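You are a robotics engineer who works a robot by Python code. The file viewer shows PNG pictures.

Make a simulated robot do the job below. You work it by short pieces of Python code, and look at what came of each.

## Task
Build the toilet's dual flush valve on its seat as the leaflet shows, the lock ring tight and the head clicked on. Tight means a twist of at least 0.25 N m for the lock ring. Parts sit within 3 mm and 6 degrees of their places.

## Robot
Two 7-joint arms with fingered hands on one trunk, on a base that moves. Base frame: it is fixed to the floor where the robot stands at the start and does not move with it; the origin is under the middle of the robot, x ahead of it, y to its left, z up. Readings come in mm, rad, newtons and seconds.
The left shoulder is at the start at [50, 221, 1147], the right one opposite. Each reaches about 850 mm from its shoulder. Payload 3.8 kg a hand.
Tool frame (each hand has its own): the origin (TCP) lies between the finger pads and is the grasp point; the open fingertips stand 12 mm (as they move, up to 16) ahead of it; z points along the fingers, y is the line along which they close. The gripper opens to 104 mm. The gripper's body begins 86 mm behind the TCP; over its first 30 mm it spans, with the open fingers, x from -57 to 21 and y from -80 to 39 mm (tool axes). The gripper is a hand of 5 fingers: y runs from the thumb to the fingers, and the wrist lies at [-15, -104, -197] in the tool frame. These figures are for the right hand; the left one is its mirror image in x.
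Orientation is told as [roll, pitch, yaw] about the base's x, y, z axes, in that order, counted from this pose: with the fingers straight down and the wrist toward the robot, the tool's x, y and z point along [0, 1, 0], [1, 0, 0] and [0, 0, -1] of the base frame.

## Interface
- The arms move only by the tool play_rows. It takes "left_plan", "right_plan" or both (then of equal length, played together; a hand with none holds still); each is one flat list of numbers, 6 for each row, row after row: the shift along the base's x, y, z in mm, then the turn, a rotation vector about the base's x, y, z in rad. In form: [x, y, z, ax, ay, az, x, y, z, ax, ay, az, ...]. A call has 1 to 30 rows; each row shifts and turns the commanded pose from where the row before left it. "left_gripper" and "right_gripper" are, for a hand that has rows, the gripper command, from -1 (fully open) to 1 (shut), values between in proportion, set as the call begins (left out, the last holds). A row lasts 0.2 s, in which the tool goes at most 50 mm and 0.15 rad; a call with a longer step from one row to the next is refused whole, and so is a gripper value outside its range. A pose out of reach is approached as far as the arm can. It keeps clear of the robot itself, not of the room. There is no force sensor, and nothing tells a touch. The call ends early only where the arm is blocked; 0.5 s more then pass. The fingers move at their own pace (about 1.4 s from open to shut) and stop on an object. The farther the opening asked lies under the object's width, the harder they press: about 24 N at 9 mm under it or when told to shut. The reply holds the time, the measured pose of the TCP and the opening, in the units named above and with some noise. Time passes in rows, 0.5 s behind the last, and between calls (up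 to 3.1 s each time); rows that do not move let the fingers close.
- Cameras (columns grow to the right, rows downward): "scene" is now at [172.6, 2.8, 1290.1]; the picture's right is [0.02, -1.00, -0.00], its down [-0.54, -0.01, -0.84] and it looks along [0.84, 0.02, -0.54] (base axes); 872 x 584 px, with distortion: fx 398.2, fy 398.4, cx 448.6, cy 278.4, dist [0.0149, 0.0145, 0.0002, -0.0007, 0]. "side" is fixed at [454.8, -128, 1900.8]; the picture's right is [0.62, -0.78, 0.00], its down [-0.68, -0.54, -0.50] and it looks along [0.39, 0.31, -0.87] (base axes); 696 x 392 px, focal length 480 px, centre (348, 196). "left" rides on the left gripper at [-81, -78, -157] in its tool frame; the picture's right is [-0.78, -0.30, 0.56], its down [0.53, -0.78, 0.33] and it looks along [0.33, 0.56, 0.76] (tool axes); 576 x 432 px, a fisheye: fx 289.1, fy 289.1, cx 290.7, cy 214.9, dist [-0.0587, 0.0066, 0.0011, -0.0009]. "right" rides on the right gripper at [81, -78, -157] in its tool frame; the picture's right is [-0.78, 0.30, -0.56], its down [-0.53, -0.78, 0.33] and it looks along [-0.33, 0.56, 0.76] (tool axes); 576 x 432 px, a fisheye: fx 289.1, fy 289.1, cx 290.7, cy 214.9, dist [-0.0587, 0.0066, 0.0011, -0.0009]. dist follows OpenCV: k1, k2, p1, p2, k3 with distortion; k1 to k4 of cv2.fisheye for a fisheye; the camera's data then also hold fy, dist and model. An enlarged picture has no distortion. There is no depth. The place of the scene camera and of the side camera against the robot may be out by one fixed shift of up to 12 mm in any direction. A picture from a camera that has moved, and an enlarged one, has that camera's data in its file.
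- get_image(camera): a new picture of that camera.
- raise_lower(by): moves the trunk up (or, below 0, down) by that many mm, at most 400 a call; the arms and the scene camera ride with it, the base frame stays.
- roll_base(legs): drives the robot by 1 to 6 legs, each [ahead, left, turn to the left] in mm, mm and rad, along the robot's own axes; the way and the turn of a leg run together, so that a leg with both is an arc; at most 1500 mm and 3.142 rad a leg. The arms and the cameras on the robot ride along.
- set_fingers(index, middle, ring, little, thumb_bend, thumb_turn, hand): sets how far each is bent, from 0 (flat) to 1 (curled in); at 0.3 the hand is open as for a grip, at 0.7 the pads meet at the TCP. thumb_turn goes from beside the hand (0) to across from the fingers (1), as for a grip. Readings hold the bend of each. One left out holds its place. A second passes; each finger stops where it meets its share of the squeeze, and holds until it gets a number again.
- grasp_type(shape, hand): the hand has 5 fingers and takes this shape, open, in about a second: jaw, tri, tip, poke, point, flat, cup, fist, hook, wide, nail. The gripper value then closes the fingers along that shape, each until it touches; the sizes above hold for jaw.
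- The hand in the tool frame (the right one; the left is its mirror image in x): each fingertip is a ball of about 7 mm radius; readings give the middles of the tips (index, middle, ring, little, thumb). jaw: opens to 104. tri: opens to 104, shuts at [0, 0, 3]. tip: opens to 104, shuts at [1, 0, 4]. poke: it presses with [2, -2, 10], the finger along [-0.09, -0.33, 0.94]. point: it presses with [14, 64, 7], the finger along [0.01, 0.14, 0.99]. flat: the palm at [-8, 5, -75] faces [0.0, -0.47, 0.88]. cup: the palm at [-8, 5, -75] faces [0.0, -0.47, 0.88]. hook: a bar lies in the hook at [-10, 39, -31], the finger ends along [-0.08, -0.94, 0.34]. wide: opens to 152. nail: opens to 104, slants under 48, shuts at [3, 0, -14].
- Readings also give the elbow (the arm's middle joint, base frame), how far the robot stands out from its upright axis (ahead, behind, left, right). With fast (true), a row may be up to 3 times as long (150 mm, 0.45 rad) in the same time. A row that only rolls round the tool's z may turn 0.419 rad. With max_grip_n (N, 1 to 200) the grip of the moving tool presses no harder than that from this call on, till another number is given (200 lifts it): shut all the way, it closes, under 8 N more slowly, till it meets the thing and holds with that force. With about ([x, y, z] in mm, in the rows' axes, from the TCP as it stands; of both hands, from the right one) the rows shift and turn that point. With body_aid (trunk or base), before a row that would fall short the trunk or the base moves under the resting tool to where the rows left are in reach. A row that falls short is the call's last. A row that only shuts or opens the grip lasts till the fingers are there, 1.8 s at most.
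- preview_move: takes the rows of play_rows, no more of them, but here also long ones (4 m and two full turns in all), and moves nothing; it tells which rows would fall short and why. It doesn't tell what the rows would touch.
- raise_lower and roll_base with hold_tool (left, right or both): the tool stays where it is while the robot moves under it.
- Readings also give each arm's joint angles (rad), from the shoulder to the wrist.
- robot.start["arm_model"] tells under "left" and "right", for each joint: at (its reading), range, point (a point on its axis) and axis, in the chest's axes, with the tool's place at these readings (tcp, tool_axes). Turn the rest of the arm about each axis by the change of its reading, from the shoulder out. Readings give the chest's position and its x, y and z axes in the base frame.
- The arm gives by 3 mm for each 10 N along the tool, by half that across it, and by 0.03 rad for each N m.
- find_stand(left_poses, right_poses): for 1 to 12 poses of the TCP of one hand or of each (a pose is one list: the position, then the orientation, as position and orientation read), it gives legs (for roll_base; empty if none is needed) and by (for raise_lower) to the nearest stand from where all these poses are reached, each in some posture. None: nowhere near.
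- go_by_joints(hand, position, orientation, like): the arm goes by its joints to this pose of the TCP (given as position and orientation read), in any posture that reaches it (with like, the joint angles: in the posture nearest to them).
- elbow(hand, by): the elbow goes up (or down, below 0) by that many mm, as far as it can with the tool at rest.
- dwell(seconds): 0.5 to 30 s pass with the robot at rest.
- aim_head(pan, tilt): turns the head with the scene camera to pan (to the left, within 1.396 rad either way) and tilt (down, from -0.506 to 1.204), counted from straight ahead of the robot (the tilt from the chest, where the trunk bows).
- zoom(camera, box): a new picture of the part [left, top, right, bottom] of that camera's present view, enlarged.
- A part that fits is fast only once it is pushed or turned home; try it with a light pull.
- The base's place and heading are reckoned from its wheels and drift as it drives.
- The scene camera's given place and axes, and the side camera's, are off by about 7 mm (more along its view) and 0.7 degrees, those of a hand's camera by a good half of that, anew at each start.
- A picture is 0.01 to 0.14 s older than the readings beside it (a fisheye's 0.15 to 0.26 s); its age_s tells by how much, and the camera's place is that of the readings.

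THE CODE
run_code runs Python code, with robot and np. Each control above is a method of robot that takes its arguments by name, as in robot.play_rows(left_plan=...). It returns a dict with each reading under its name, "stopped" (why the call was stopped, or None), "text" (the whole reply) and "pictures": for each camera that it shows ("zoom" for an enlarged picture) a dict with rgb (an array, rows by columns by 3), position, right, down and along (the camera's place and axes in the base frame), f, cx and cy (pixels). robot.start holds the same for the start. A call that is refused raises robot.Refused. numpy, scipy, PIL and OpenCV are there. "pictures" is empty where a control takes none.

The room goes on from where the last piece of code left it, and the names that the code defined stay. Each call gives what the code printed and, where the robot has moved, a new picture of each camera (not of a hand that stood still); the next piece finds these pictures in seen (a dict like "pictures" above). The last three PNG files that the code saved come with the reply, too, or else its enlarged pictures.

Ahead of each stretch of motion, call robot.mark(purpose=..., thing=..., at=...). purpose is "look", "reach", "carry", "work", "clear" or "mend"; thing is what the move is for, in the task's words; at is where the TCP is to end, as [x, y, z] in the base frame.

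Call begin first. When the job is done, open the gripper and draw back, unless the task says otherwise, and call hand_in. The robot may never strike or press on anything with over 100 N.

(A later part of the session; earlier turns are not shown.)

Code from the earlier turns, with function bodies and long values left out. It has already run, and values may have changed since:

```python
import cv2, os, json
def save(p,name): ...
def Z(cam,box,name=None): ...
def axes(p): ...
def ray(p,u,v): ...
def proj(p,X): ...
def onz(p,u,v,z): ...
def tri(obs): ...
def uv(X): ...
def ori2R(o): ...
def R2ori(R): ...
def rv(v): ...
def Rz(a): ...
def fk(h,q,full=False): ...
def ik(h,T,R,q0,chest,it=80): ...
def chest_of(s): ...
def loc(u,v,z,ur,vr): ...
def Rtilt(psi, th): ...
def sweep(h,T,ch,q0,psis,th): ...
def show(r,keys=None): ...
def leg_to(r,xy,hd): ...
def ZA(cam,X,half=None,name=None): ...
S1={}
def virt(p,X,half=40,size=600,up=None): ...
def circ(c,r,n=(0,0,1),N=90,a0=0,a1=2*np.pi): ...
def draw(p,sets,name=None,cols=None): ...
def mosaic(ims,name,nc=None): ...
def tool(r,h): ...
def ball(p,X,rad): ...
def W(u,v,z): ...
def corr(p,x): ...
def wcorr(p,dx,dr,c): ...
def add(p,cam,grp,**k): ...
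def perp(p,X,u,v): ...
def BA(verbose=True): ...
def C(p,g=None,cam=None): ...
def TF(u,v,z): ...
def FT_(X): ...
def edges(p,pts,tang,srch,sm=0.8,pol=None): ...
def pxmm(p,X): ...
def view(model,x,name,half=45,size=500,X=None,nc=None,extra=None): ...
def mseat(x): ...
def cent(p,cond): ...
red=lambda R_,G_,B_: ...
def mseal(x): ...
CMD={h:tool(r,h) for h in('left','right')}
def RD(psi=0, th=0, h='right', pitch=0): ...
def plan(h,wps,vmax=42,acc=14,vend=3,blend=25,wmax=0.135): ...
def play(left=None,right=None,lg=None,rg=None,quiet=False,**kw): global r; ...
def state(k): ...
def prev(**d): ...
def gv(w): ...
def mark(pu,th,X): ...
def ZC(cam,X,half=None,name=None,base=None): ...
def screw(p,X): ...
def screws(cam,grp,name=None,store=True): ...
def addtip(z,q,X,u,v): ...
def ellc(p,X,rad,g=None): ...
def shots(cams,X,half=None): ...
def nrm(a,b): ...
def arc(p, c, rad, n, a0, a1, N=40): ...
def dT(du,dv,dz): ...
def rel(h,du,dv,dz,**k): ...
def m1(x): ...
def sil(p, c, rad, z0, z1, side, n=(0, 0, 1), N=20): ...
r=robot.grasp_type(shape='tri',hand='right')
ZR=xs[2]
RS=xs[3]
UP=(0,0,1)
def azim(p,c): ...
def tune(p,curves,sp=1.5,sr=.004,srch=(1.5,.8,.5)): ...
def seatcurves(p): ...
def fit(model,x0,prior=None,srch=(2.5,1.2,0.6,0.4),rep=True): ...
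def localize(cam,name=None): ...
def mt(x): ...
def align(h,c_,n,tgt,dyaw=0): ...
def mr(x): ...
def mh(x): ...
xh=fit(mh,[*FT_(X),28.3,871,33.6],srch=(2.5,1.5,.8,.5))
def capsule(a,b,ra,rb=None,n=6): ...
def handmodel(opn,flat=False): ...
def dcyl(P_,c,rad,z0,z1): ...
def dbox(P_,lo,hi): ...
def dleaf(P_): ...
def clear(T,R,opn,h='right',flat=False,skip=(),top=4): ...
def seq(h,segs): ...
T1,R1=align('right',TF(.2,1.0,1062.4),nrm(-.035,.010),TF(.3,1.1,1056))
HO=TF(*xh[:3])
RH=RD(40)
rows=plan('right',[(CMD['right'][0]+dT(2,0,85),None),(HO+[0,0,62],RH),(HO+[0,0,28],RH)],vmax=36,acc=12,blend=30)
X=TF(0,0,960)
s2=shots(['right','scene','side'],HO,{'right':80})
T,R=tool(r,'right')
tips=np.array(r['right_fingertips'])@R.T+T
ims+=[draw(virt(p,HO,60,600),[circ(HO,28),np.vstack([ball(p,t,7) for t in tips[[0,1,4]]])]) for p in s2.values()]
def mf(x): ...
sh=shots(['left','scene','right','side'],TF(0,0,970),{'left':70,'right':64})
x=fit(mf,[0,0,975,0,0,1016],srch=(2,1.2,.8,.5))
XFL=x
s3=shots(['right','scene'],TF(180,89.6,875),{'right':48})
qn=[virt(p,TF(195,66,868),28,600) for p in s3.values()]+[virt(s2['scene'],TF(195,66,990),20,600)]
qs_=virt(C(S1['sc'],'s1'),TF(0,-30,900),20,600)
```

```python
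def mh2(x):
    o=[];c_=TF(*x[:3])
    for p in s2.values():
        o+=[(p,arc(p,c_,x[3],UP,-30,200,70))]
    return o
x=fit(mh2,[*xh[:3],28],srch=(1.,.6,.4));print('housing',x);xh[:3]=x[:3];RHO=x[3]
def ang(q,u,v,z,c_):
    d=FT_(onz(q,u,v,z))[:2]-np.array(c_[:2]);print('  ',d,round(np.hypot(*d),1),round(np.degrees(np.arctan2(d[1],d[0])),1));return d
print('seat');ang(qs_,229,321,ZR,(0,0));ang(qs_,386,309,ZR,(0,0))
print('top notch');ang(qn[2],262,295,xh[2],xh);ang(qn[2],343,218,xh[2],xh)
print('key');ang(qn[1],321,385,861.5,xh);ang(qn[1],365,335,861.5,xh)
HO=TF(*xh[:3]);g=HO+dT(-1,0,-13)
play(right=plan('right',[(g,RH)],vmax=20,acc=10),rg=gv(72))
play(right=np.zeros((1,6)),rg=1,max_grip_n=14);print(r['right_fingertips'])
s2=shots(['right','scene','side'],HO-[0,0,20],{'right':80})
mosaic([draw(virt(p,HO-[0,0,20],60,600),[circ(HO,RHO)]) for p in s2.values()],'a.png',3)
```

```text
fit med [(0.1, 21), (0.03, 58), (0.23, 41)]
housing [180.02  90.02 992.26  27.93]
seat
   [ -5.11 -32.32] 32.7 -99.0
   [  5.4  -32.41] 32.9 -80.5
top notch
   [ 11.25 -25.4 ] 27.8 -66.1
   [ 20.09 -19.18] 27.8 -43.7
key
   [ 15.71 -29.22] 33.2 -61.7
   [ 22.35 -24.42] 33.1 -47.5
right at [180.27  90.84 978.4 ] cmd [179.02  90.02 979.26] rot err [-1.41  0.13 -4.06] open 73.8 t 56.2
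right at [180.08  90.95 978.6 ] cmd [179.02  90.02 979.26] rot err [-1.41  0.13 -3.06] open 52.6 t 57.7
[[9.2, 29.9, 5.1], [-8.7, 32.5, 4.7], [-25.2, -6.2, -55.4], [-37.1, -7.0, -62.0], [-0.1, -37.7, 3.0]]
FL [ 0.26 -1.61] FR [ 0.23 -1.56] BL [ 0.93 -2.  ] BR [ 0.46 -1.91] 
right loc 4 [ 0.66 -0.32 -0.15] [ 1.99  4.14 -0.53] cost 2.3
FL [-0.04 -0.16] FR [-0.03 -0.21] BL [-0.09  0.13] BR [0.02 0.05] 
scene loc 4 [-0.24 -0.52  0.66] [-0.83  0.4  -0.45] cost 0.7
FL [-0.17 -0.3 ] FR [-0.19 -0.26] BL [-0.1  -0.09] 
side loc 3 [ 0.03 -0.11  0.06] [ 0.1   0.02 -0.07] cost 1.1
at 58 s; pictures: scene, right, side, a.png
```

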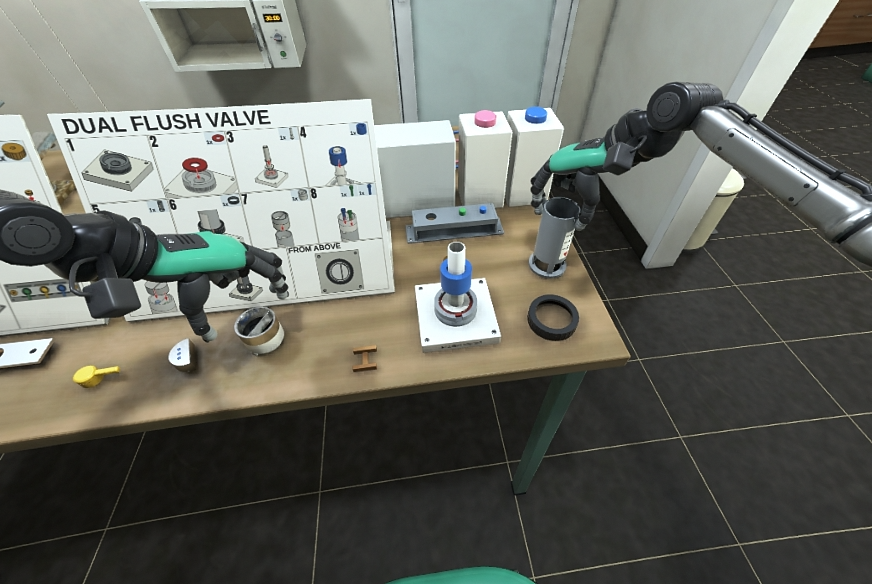

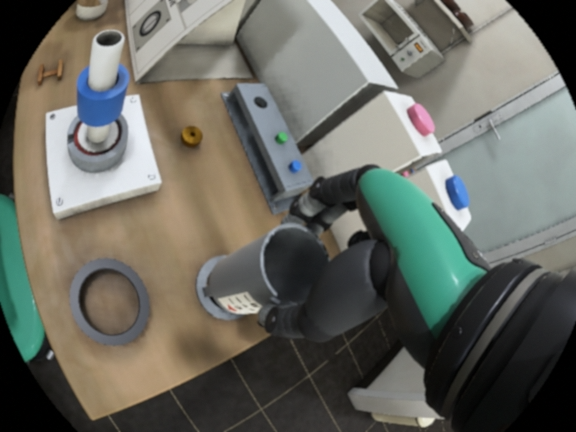

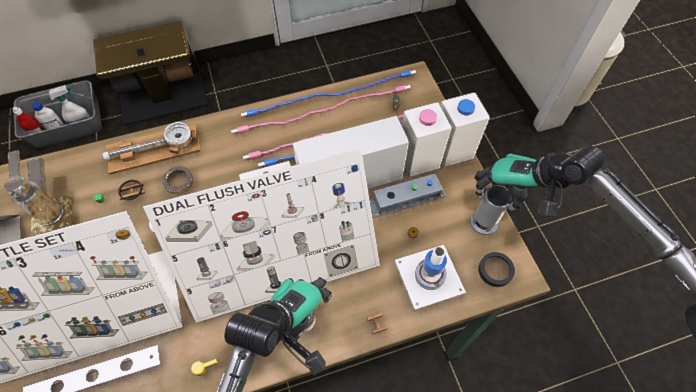

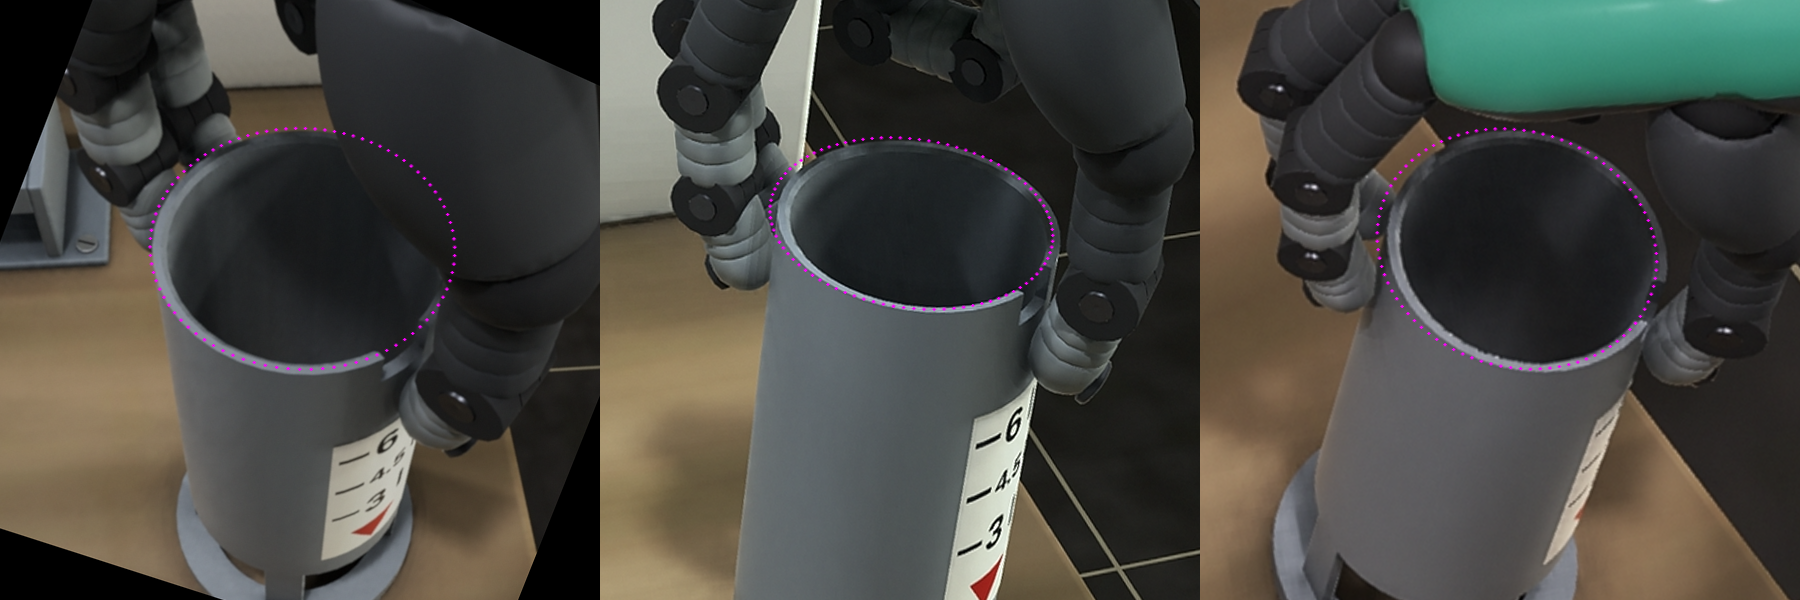

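```python
mark('carry','housing',TF(0,0,1015))
g=CMD['right'][0]
rows=plan('right',[(g+dT(-10,-5,185),RD(28)),(TF(-.5,1,1164),RD(5)),(TF(-.5,1,1146),None)],vmax=36,acc=9,blend=55);prev(right=rows)
play(right=rows)
X=TF(0,0,1040);sh=shots(['right','scene','side'],X,{'right':75,'scene':90})
mosaic([virt(p,X,70,600)['rgb'] for p in sh.values()],'a.png',3);print(sh.keys())
```

```text
every row is in reach
right fingertips at the last pose, as now bent (base frame): [[854.0, 15.0, 1140.0], [871.0, 8.0, 1141.0], [867.0, -33.0, 1200.0], [877.0, -40.0, 1207.0], [831.0, -50.0, 1142.0]]
right at [   0.91    2.14 1144.2 ] cmd [  -0.5    1.  1146. ] rot err [ 2.25 -2.82 -3.19] open 47.6 t 61.1
FL [-1.07 -2.35] BL [-1.1  -2.93] 
right loc 2 [ 1.35 -0.79 -0.48] [2.11 3.07 0.3 ] cost 1.9
FL [-0.11 -0.18] BL [-0.17  0.11] BR [-0.11 -0.03] 
scene loc 3 [-0.24 -0.31  0.5 ] [-0.46  0.54 -0.15] cost 0.5
FL [-0.17 -0.3 ] BL [-0.11 -0.09] 
side loc 2 [ 0.03 -0.09  0.06] [ 0.09  0.02 -0.03] cost 0.9
dict_keys(['right', 'scene', 'side'])
at 61 s; pictures: scene, right, side, a.png
```

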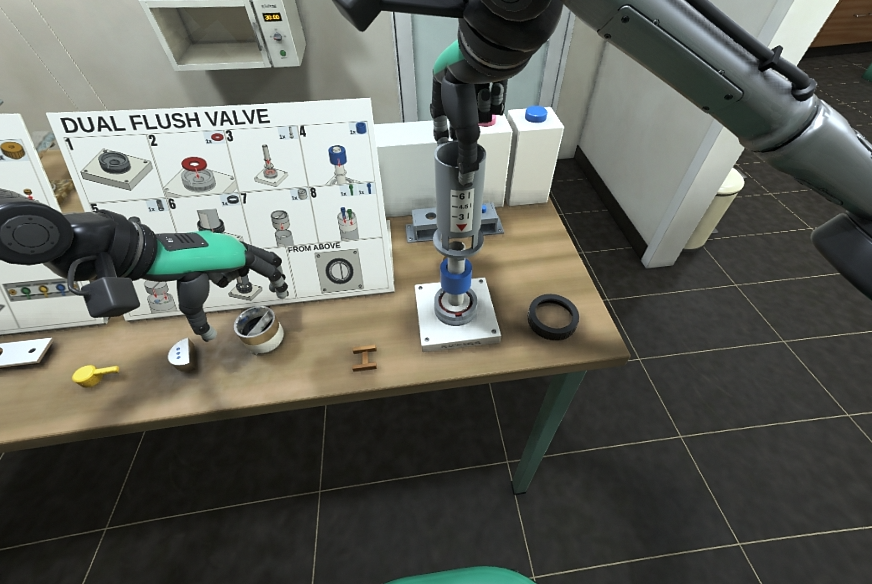

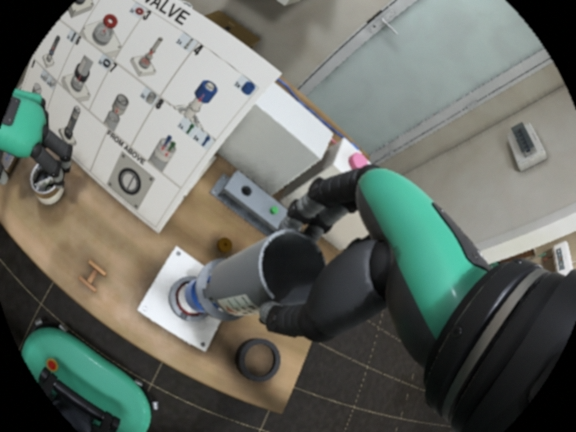

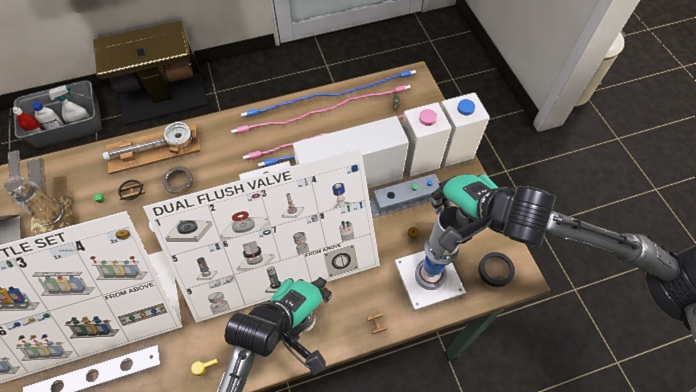

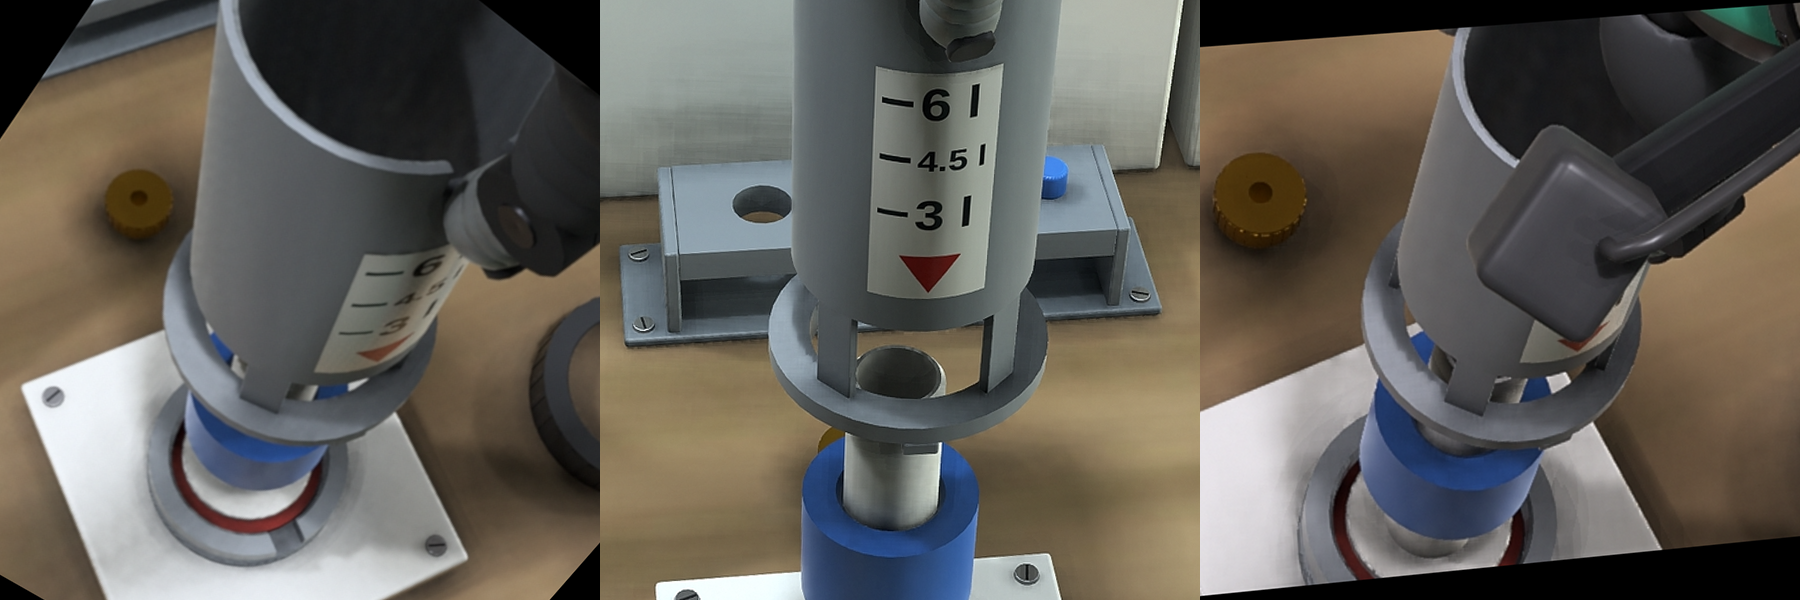

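```python
st_=shots(['right','scene'],TF(0,0,1150),{'right':70})
def mhs(x):
    o=[];c_=TF(*x[:3]);n=nrm(*x[3:5]);n/=np.linalg.norm(n);top=c_+n*x[6]
    for k,p in sh.items():
        a_=azim(p,c_)
        o+=[(p,arc(p,c_-x[7]*n,x[5],n,a_-80,a_+(-5 if k=='scene' else 20),40)),(p,arc(p,c_,x[5],n,a_-125,a_-92,15))]
        if k=='scene': o+=[(p,arc(p,c_-x[7]*n,x[5],n,a_+25,a_+80,30)),(p,arc(p,c_,x[5],n,a_+92,a_+125,15))]+[(p,sil(p,c_,27.93,28,100,s_,n,30)) for s_ in(1,-1)]
        elif k!='left': o+=[(p,sil(p,c_,27.93,50,110,-1,n,20))]
    for k,p in st_.items():
        a_=azim(p,c_);o+=[(p,arc(p,top,27.93,n,a_-130,a_-10,50))]
    return o
x=fit(mhs,[1,0,1037,0,0,33.1,122.2,5],prior=lambda x:[(x[6]-122.2)/.3,(x[7]-5)/.3,(x[5]-33.2)/.2],srch=(2.5,1.5,.8,.5));print(x,x[3:5]*1000)
view(mhs,x,'a.png',half=60,size=600,nc=3)
```

```text
FL [-1.07 -2.35] FR [-2.21 -1.91] BL [-1.11 -2.93] 
right loc 3 [ 1.54 -1.34 -1.  ] [ 1.65  3.11 -1.07] cost 6.3
FL [-0.11 -0.18] BL [-0.17  0.11] BR [-0.12 -0.03] 
scene loc 3 [-0.24 -0.32  0.49] [-0.47  0.55 -0.13] cost 0.5
fit med [(0.07, 22), (0.09, 6), (0.06, 4), (0.04, 36), (0.16, 3), (0.02, 28), (0.25, 3), (0.19, 15), (0.13, 17), (0.06, 30), (0.13, 1), (0.04, 16), (0.16, 17), (0.07, 14)]
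[   2.4     0.83 1034.61    0.01   -0.01   32.99  122.16    4.94] [ 5.74 -5.05]
at 61 s; pictures: a.png
```

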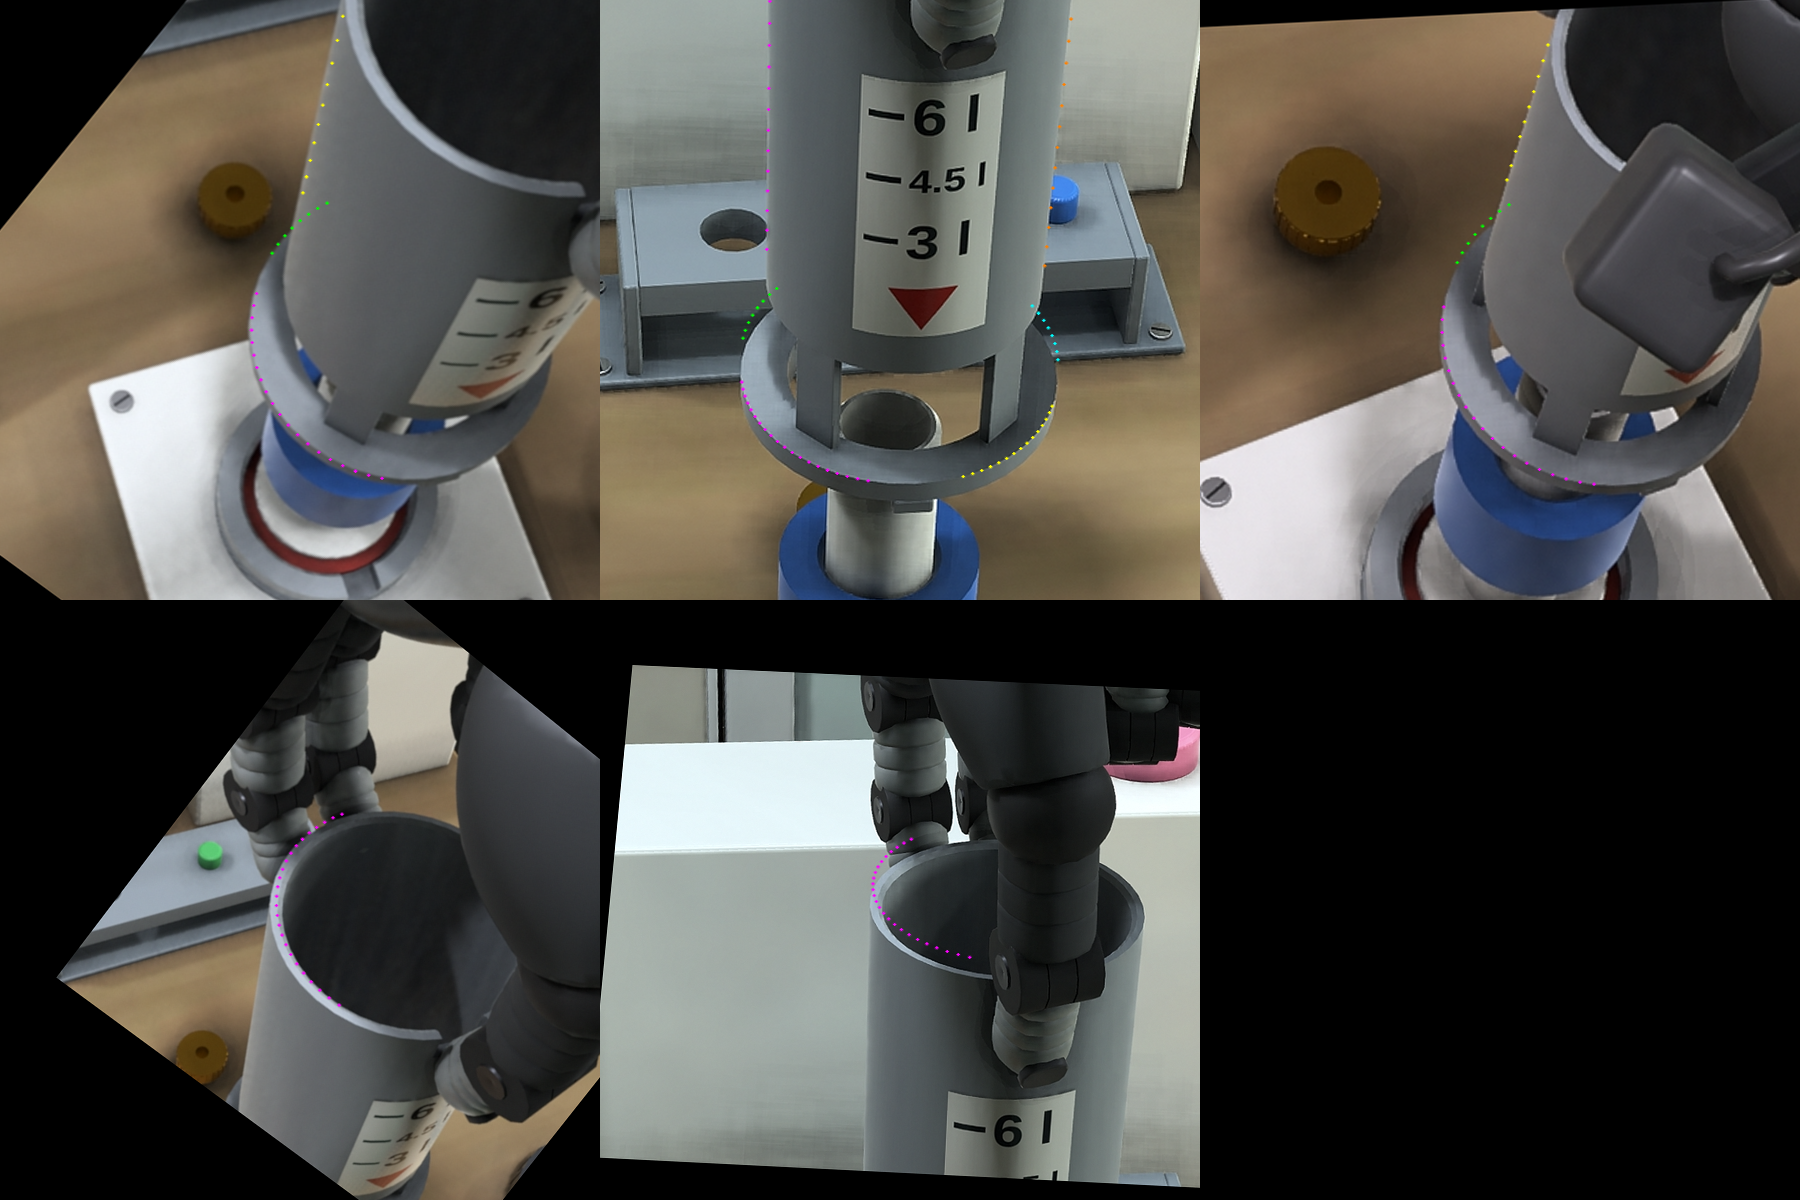

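```python
from scipy.optimize import differential_evolution
def grad(p,sm):
    key='_d%.1f'%sm
    if key not in p:
        im=np.asarray(p['rgb']).astype(np.float32);im=cv2.GaussianBlur(im,(0,0),sm)
        p[key]=(cv2.Sobel(im,cv2.CV_32F,1,0)/8*sm,cv2.Sobel(im,cv2.CV_32F,0,1)/8*sm)
    return p[key]
def score(model,x,sm=1.5):
    s=0;N=0
    for p,pts in model(x):
        a_=proj(p,pts);t=np.gradient(a_,axis=0);t/=np.linalg.norm(t,axis=1)[:,None]+1e-9
        gx,gy=grad(p,sm);H,W_=gx.shape[:2];i=np.clip(np.round(a_[:,1]).astype(int),0,H-1);j=np.clip(np.round(a_[:,0]).astype(int),0,W_-1)
        g=np.linalg.norm(gx[i,j]*-t[:,1:2]+gy[i,j]*t[:,0:1],axis=1);s+=np.sqrt(np.minimum(g,30)).sum();N+=len(g)
    return s/N
def gsearch(model,x0,rng,it=25,pop=8,sm=2.0):
    x0=np.array(x0,float);idx=[i for i,a_ in enumerate(rng) if a_>0]
    def f(y): x=x0.copy();x[idx]=y;return -score(model,x,sm)
    o=differential_evolution(f,[(x0[i]-rng[i],x0[i]+rng[i]) for i in idx],maxiter=it,popsize=pop,polish=False,seed=1,tol=0,x0=x0[idx])
    x=x0.copy();x[idx]=o.x;print('gs',round(-o.fun,2),x);return x
import time;t0=time.time()
x=gsearch(mhs,[2,-.5,1032,0,0,33.1,122.2,5],[3,4,4,.03,.03,0,0,0]);print(time.time()-t0)
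pr=lambda x:[(x[6]-122.2)/.5,(x[7]-5)/.3,(x[5]-33.2)/.2]
x=fit(mhs,x,prior=pr,srch=(.8,.6,.4));print(x,x[3:5]*1000)
view(mhs,x,'a.png',half=60,size=600,nc=3)
```

```text
gs 4.18 [   3.      2.29 1032.94   -0.01   -0.02   33.1   122.2     5.  ]
3.564652442932129
fit med [(0.03, 25), (0.46, 1), (0.07, 17), (0.04, 36), (0.43, 2), (0.02, 27), (0.21, 2), (0.23, 13), (0.18, 10), (0.07, 27), (0.03, 1), (0.48, 1), (0.04, 42), (0.16, 8)]
[   2.61    1.35 1034.37   -0.01   -0.01   33.14  121.78    4.84] [ -7.24 -13.09]
at 61 s; pictures: a.png
```

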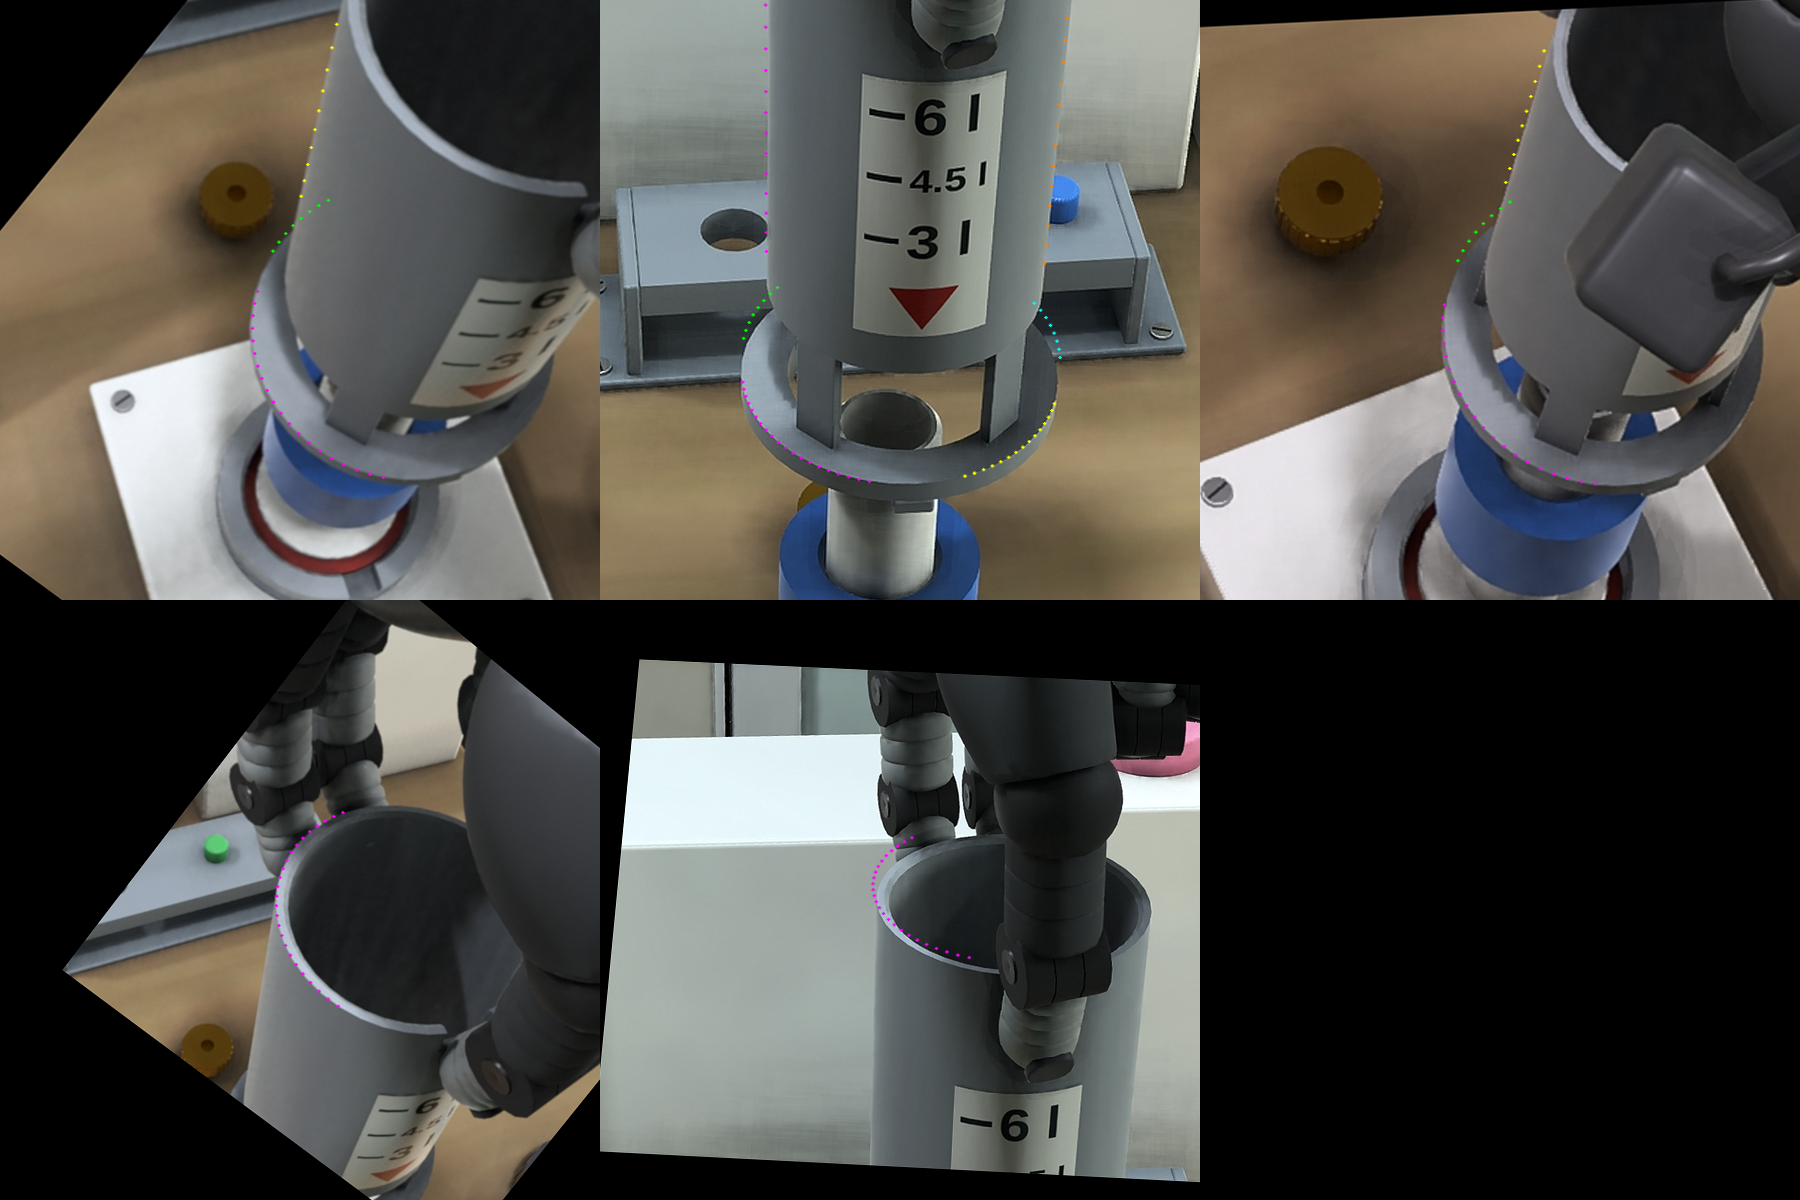

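```python
def mhs(x):
    o=[];c_=TF(*x[:3]);n=nrm(*x[3:5]);n/=np.linalg.norm(n);top=c_+n*x[6]
    for k,p in sh.items():
        a_=azim(p,c_)
        o+=[(p,arc(p,c_-x[7]*n,x[5],n,a_-80,a_+(-5 if k=='scene' else 20),40)),(p,arc(p,c_,x[5],n,a_-125,a_-92,15))]
        if k in('scene','left'): o+=[(p,arc(p,c_,x[5],n,a_-70,a_+70,50)),(p,arc(p,c_,x[5],n,a_+92,a_+125,15))]+[(p,sil(p,c_,27.93,28,100,s_,n,30)) for s_ in(1,-1)]
        else: o+=[(p,sil(p,c_,27.93,50,110,-1,n,20)),(p,arc(p,c_-x[7]*n,x[5],n,a_+60,a_+85,12))]
        if k=='scene': o+=[(p,arc(p,c_-x[7]*n,x[5],n,a_+25,a_+80,30))]
    for k,p in st_.items():
        a_=azim(p,c_);o+=[(p,arc(p,top,27.93,n,a_-130,a_-10,50))]
        if k=='scene': o+=[(p,arc(p,top,27.93,n,a_+55,a_+120,25))]
    return o
x=gsearch(mhs,[2,-.5,1031,0,0,33.1,122.2,5],[3,6,6,.04,.04,0,0,0],it=50,pop=10)
x=fit(mhs,x,prior=pr,srch=(.8,.6,.4));print(x,x[3:5]*1000)
view(mhs,x,'a.png',half=60,size=600,nc=3)
```

```text
gs 4.41 [   2.38    1.   1029.57    0.      0.     33.1   122.2     5.  ]
fit med [(0.1, 21), (None, 0), (0.24, 4), (0.05, 5), (0.02, 36), (0.02, 11), (0.02, 47), (0.03, 11), (0.05, 21), (0.12, 12), (0.03, 27), (0.08, 26), (0.13, 6), (0.43, 1), (0.32, 6), (0.09, 17), (0.02, 49), (0.03, 24)]
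[   2.47    1.03 1029.58    0.     -0.     33.1   122.67    4.96] [ 1.46 -1.77]
at 61 s; pictures: a.png
```

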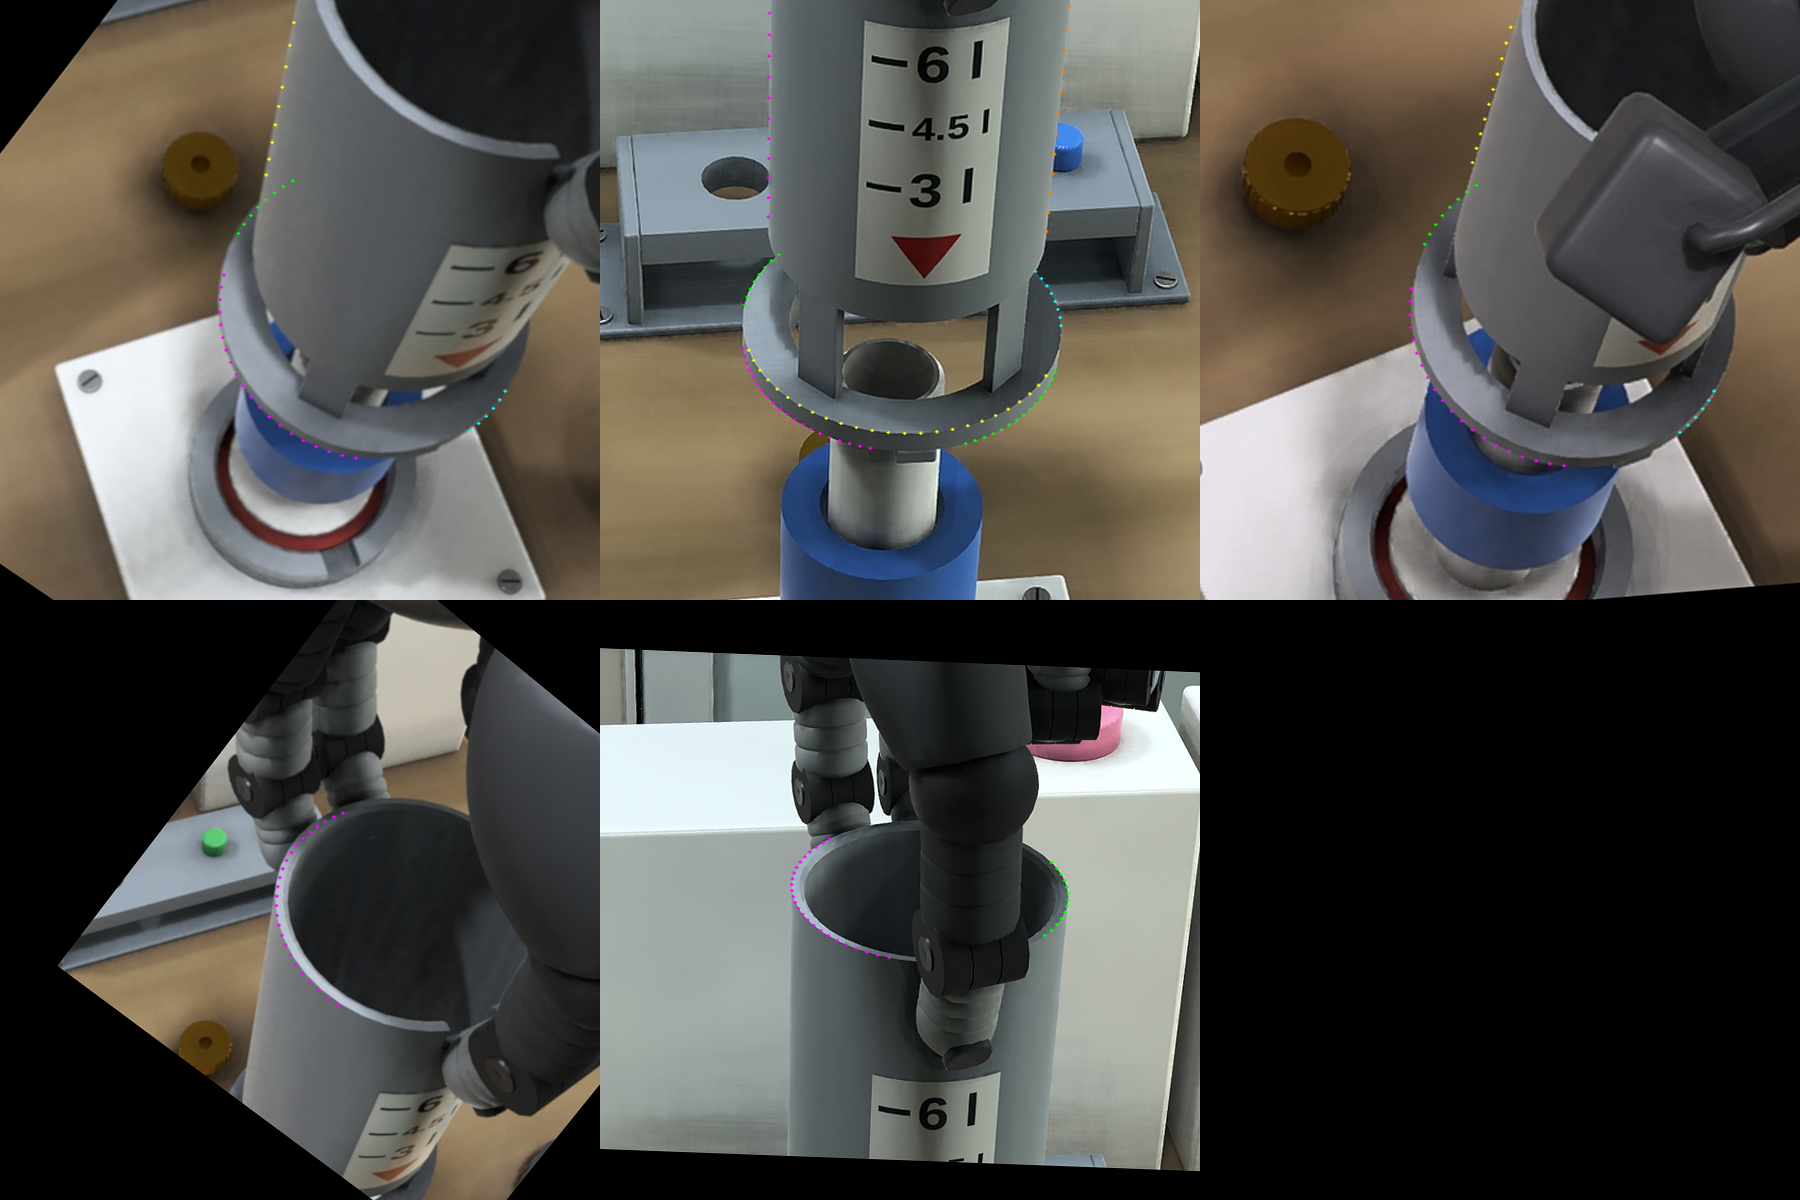

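```python
def camview(p,dirc,half=0.28,size=700):
    X=p['position']+axes(p).T@np.array(dirc)*200
    return virt(p,X,half*200,size,up=-p['down'])['rgb']
dc=axes(st_['right'])@(TF(2.5,1,1140)-st_['right']['position']);dc/=np.linalg.norm(dc)
mosaic([camview(s2['right'],dc),camview(st_['right'],dc)],'a.png');print(r['right_fingertips'],r['right_bend'])
```

```text
[[8.9, 27.7, 3.2], [-8.9, 28.6, 4.3], [-24.6, -3.6, -66.7], [-36.6, -4.8, -71.1], [-0.7, -35.6, 2.7]] [0.54, 0.53, 1.0, 1.0, 0.51, 1.0]
at 61 s; pictures: a.png
```

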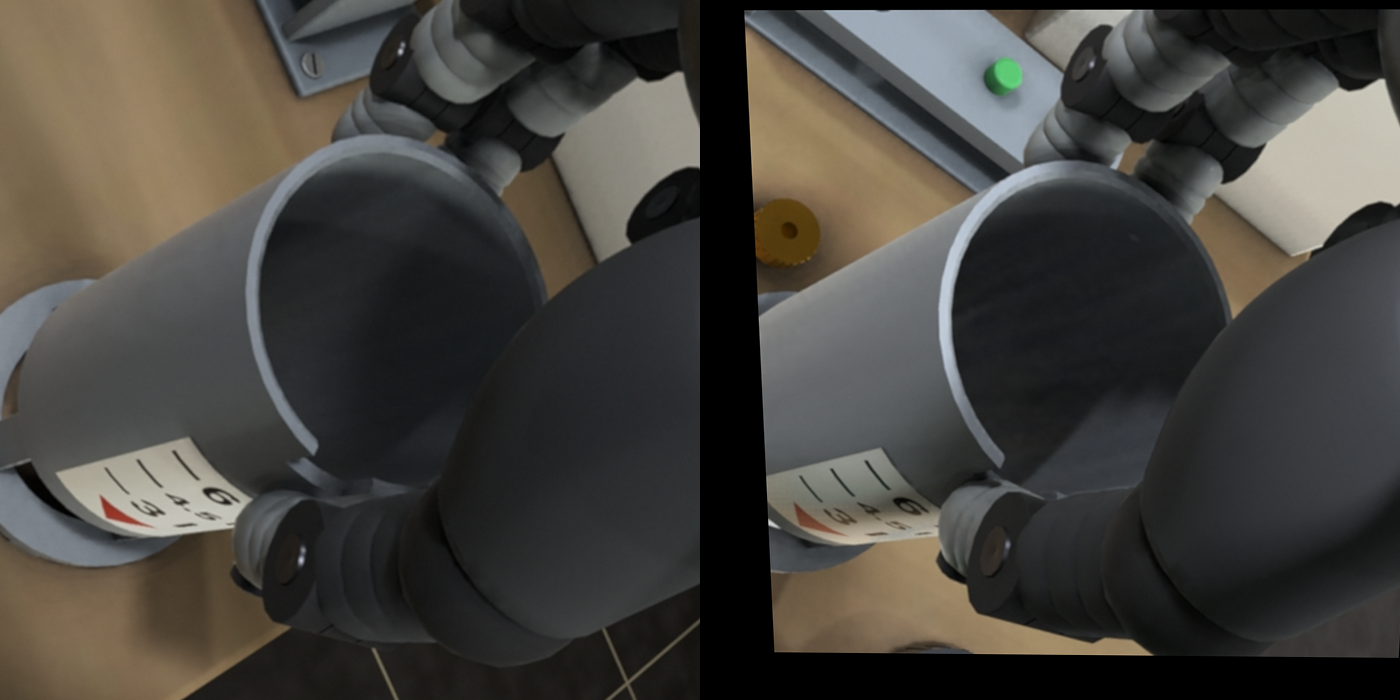

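```python
T1=CMD['right'][0]+dT(-2.4,-.4,-12)
play(right=seq('right',[([(T1,None),(T1+[0,0,-26],None)],dict(vmax=12,acc=7,vend=3,blend=5))]))
def hshots(zf):
    global sh,st_
    sh=shots(['right','scene','side','left'],TF(0,0,zf+8),{'right':70,'scene':85,'left':60});st_={}
    for k in ['right','scene']:
        z=ZC(k,TF(0,0,zf+120),half={'right':70}.get(k));p=sh[k]
        for a_ in ['position','right','down','along']: z[a_]=p[a_]
        st_[k]=z
hshots(991)
x=gsearch(mhs,[0,.6,991.5,0,0,33.1,122.6,5],[2,2.5,2.5,.02,.02,0,0,0],it=30,pop=8)
pr=lambda x:[(x[6]-122.6)/.5,(x[7]-5)/.3,(x[5]-33.1)/.2]
x=fit(mhs,x,prior=pr,srch=(.8,.6,.4));print(x,x[3:5]*1000)
view(mhs,x,'a.png',half=60,size=600,nc=3,extra=[circ(TF(*XFL[:3]),22.4,N=40),circ(TF(0,0,ZR),RS,N=50)])
```

```text
right at [  -2.65    1.78 1107.9 ] cmd [  -2.9    0.6 1108. ] rot err [ 2.25 -2.82 -3.19] open 47.6 t 62.5
FL [-0.06 -0.81] BL [-0.16 -0.64] 
right loc 2 [-0.06 -0.18  0.77] [0.16 0.72 0.7 ] cost 0.3
FL [-0.16 -0.2 ] BL [-0.12  0.09] BR [-0.04 -0.08] 
scene loc 3 [-0.07 -0.33  0.67] [-0.47  0.21 -0.6 ] cost 0.5
FL [-0.17 -0.3 ] BL [-0.1  -0.09] 
side loc 2 [ 0.03 -0.09  0.06] [ 0.09  0.02 -0.03] cost 0.9
FL [1.03 0.92] FR [-0.21  0.68] BL [1.1  1.02] BR [0.92 0.95] 
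left loc 4 [-0.2   1.49 -0.56] [ 0.86  2.63 -1.35] cost 4.9
gs 4.53 [ -0.66  -0.06 991.8    0.    -0.    33.1  122.6    5.  ]
fit med [(0.09, 8), (0.17, 3), (0.05, 19), (0.06, 5), (0.02, 35), (0.03, 9), (0.02, 45), (0.02, 12), (0.06, 27), (0.05, 24), (0.02, 27), (0.04, 30), (0.02, 8), (0.35, 6), (0.04, 7), (0.17, 24), (0.03, 47), (0.02, 21)]
[ -0.65  -0.27 991.9    0.     0.    33.08 122.57   4.97] [3.44 0.47]
at 62 s; pictures: scene, right, side, a.png
```

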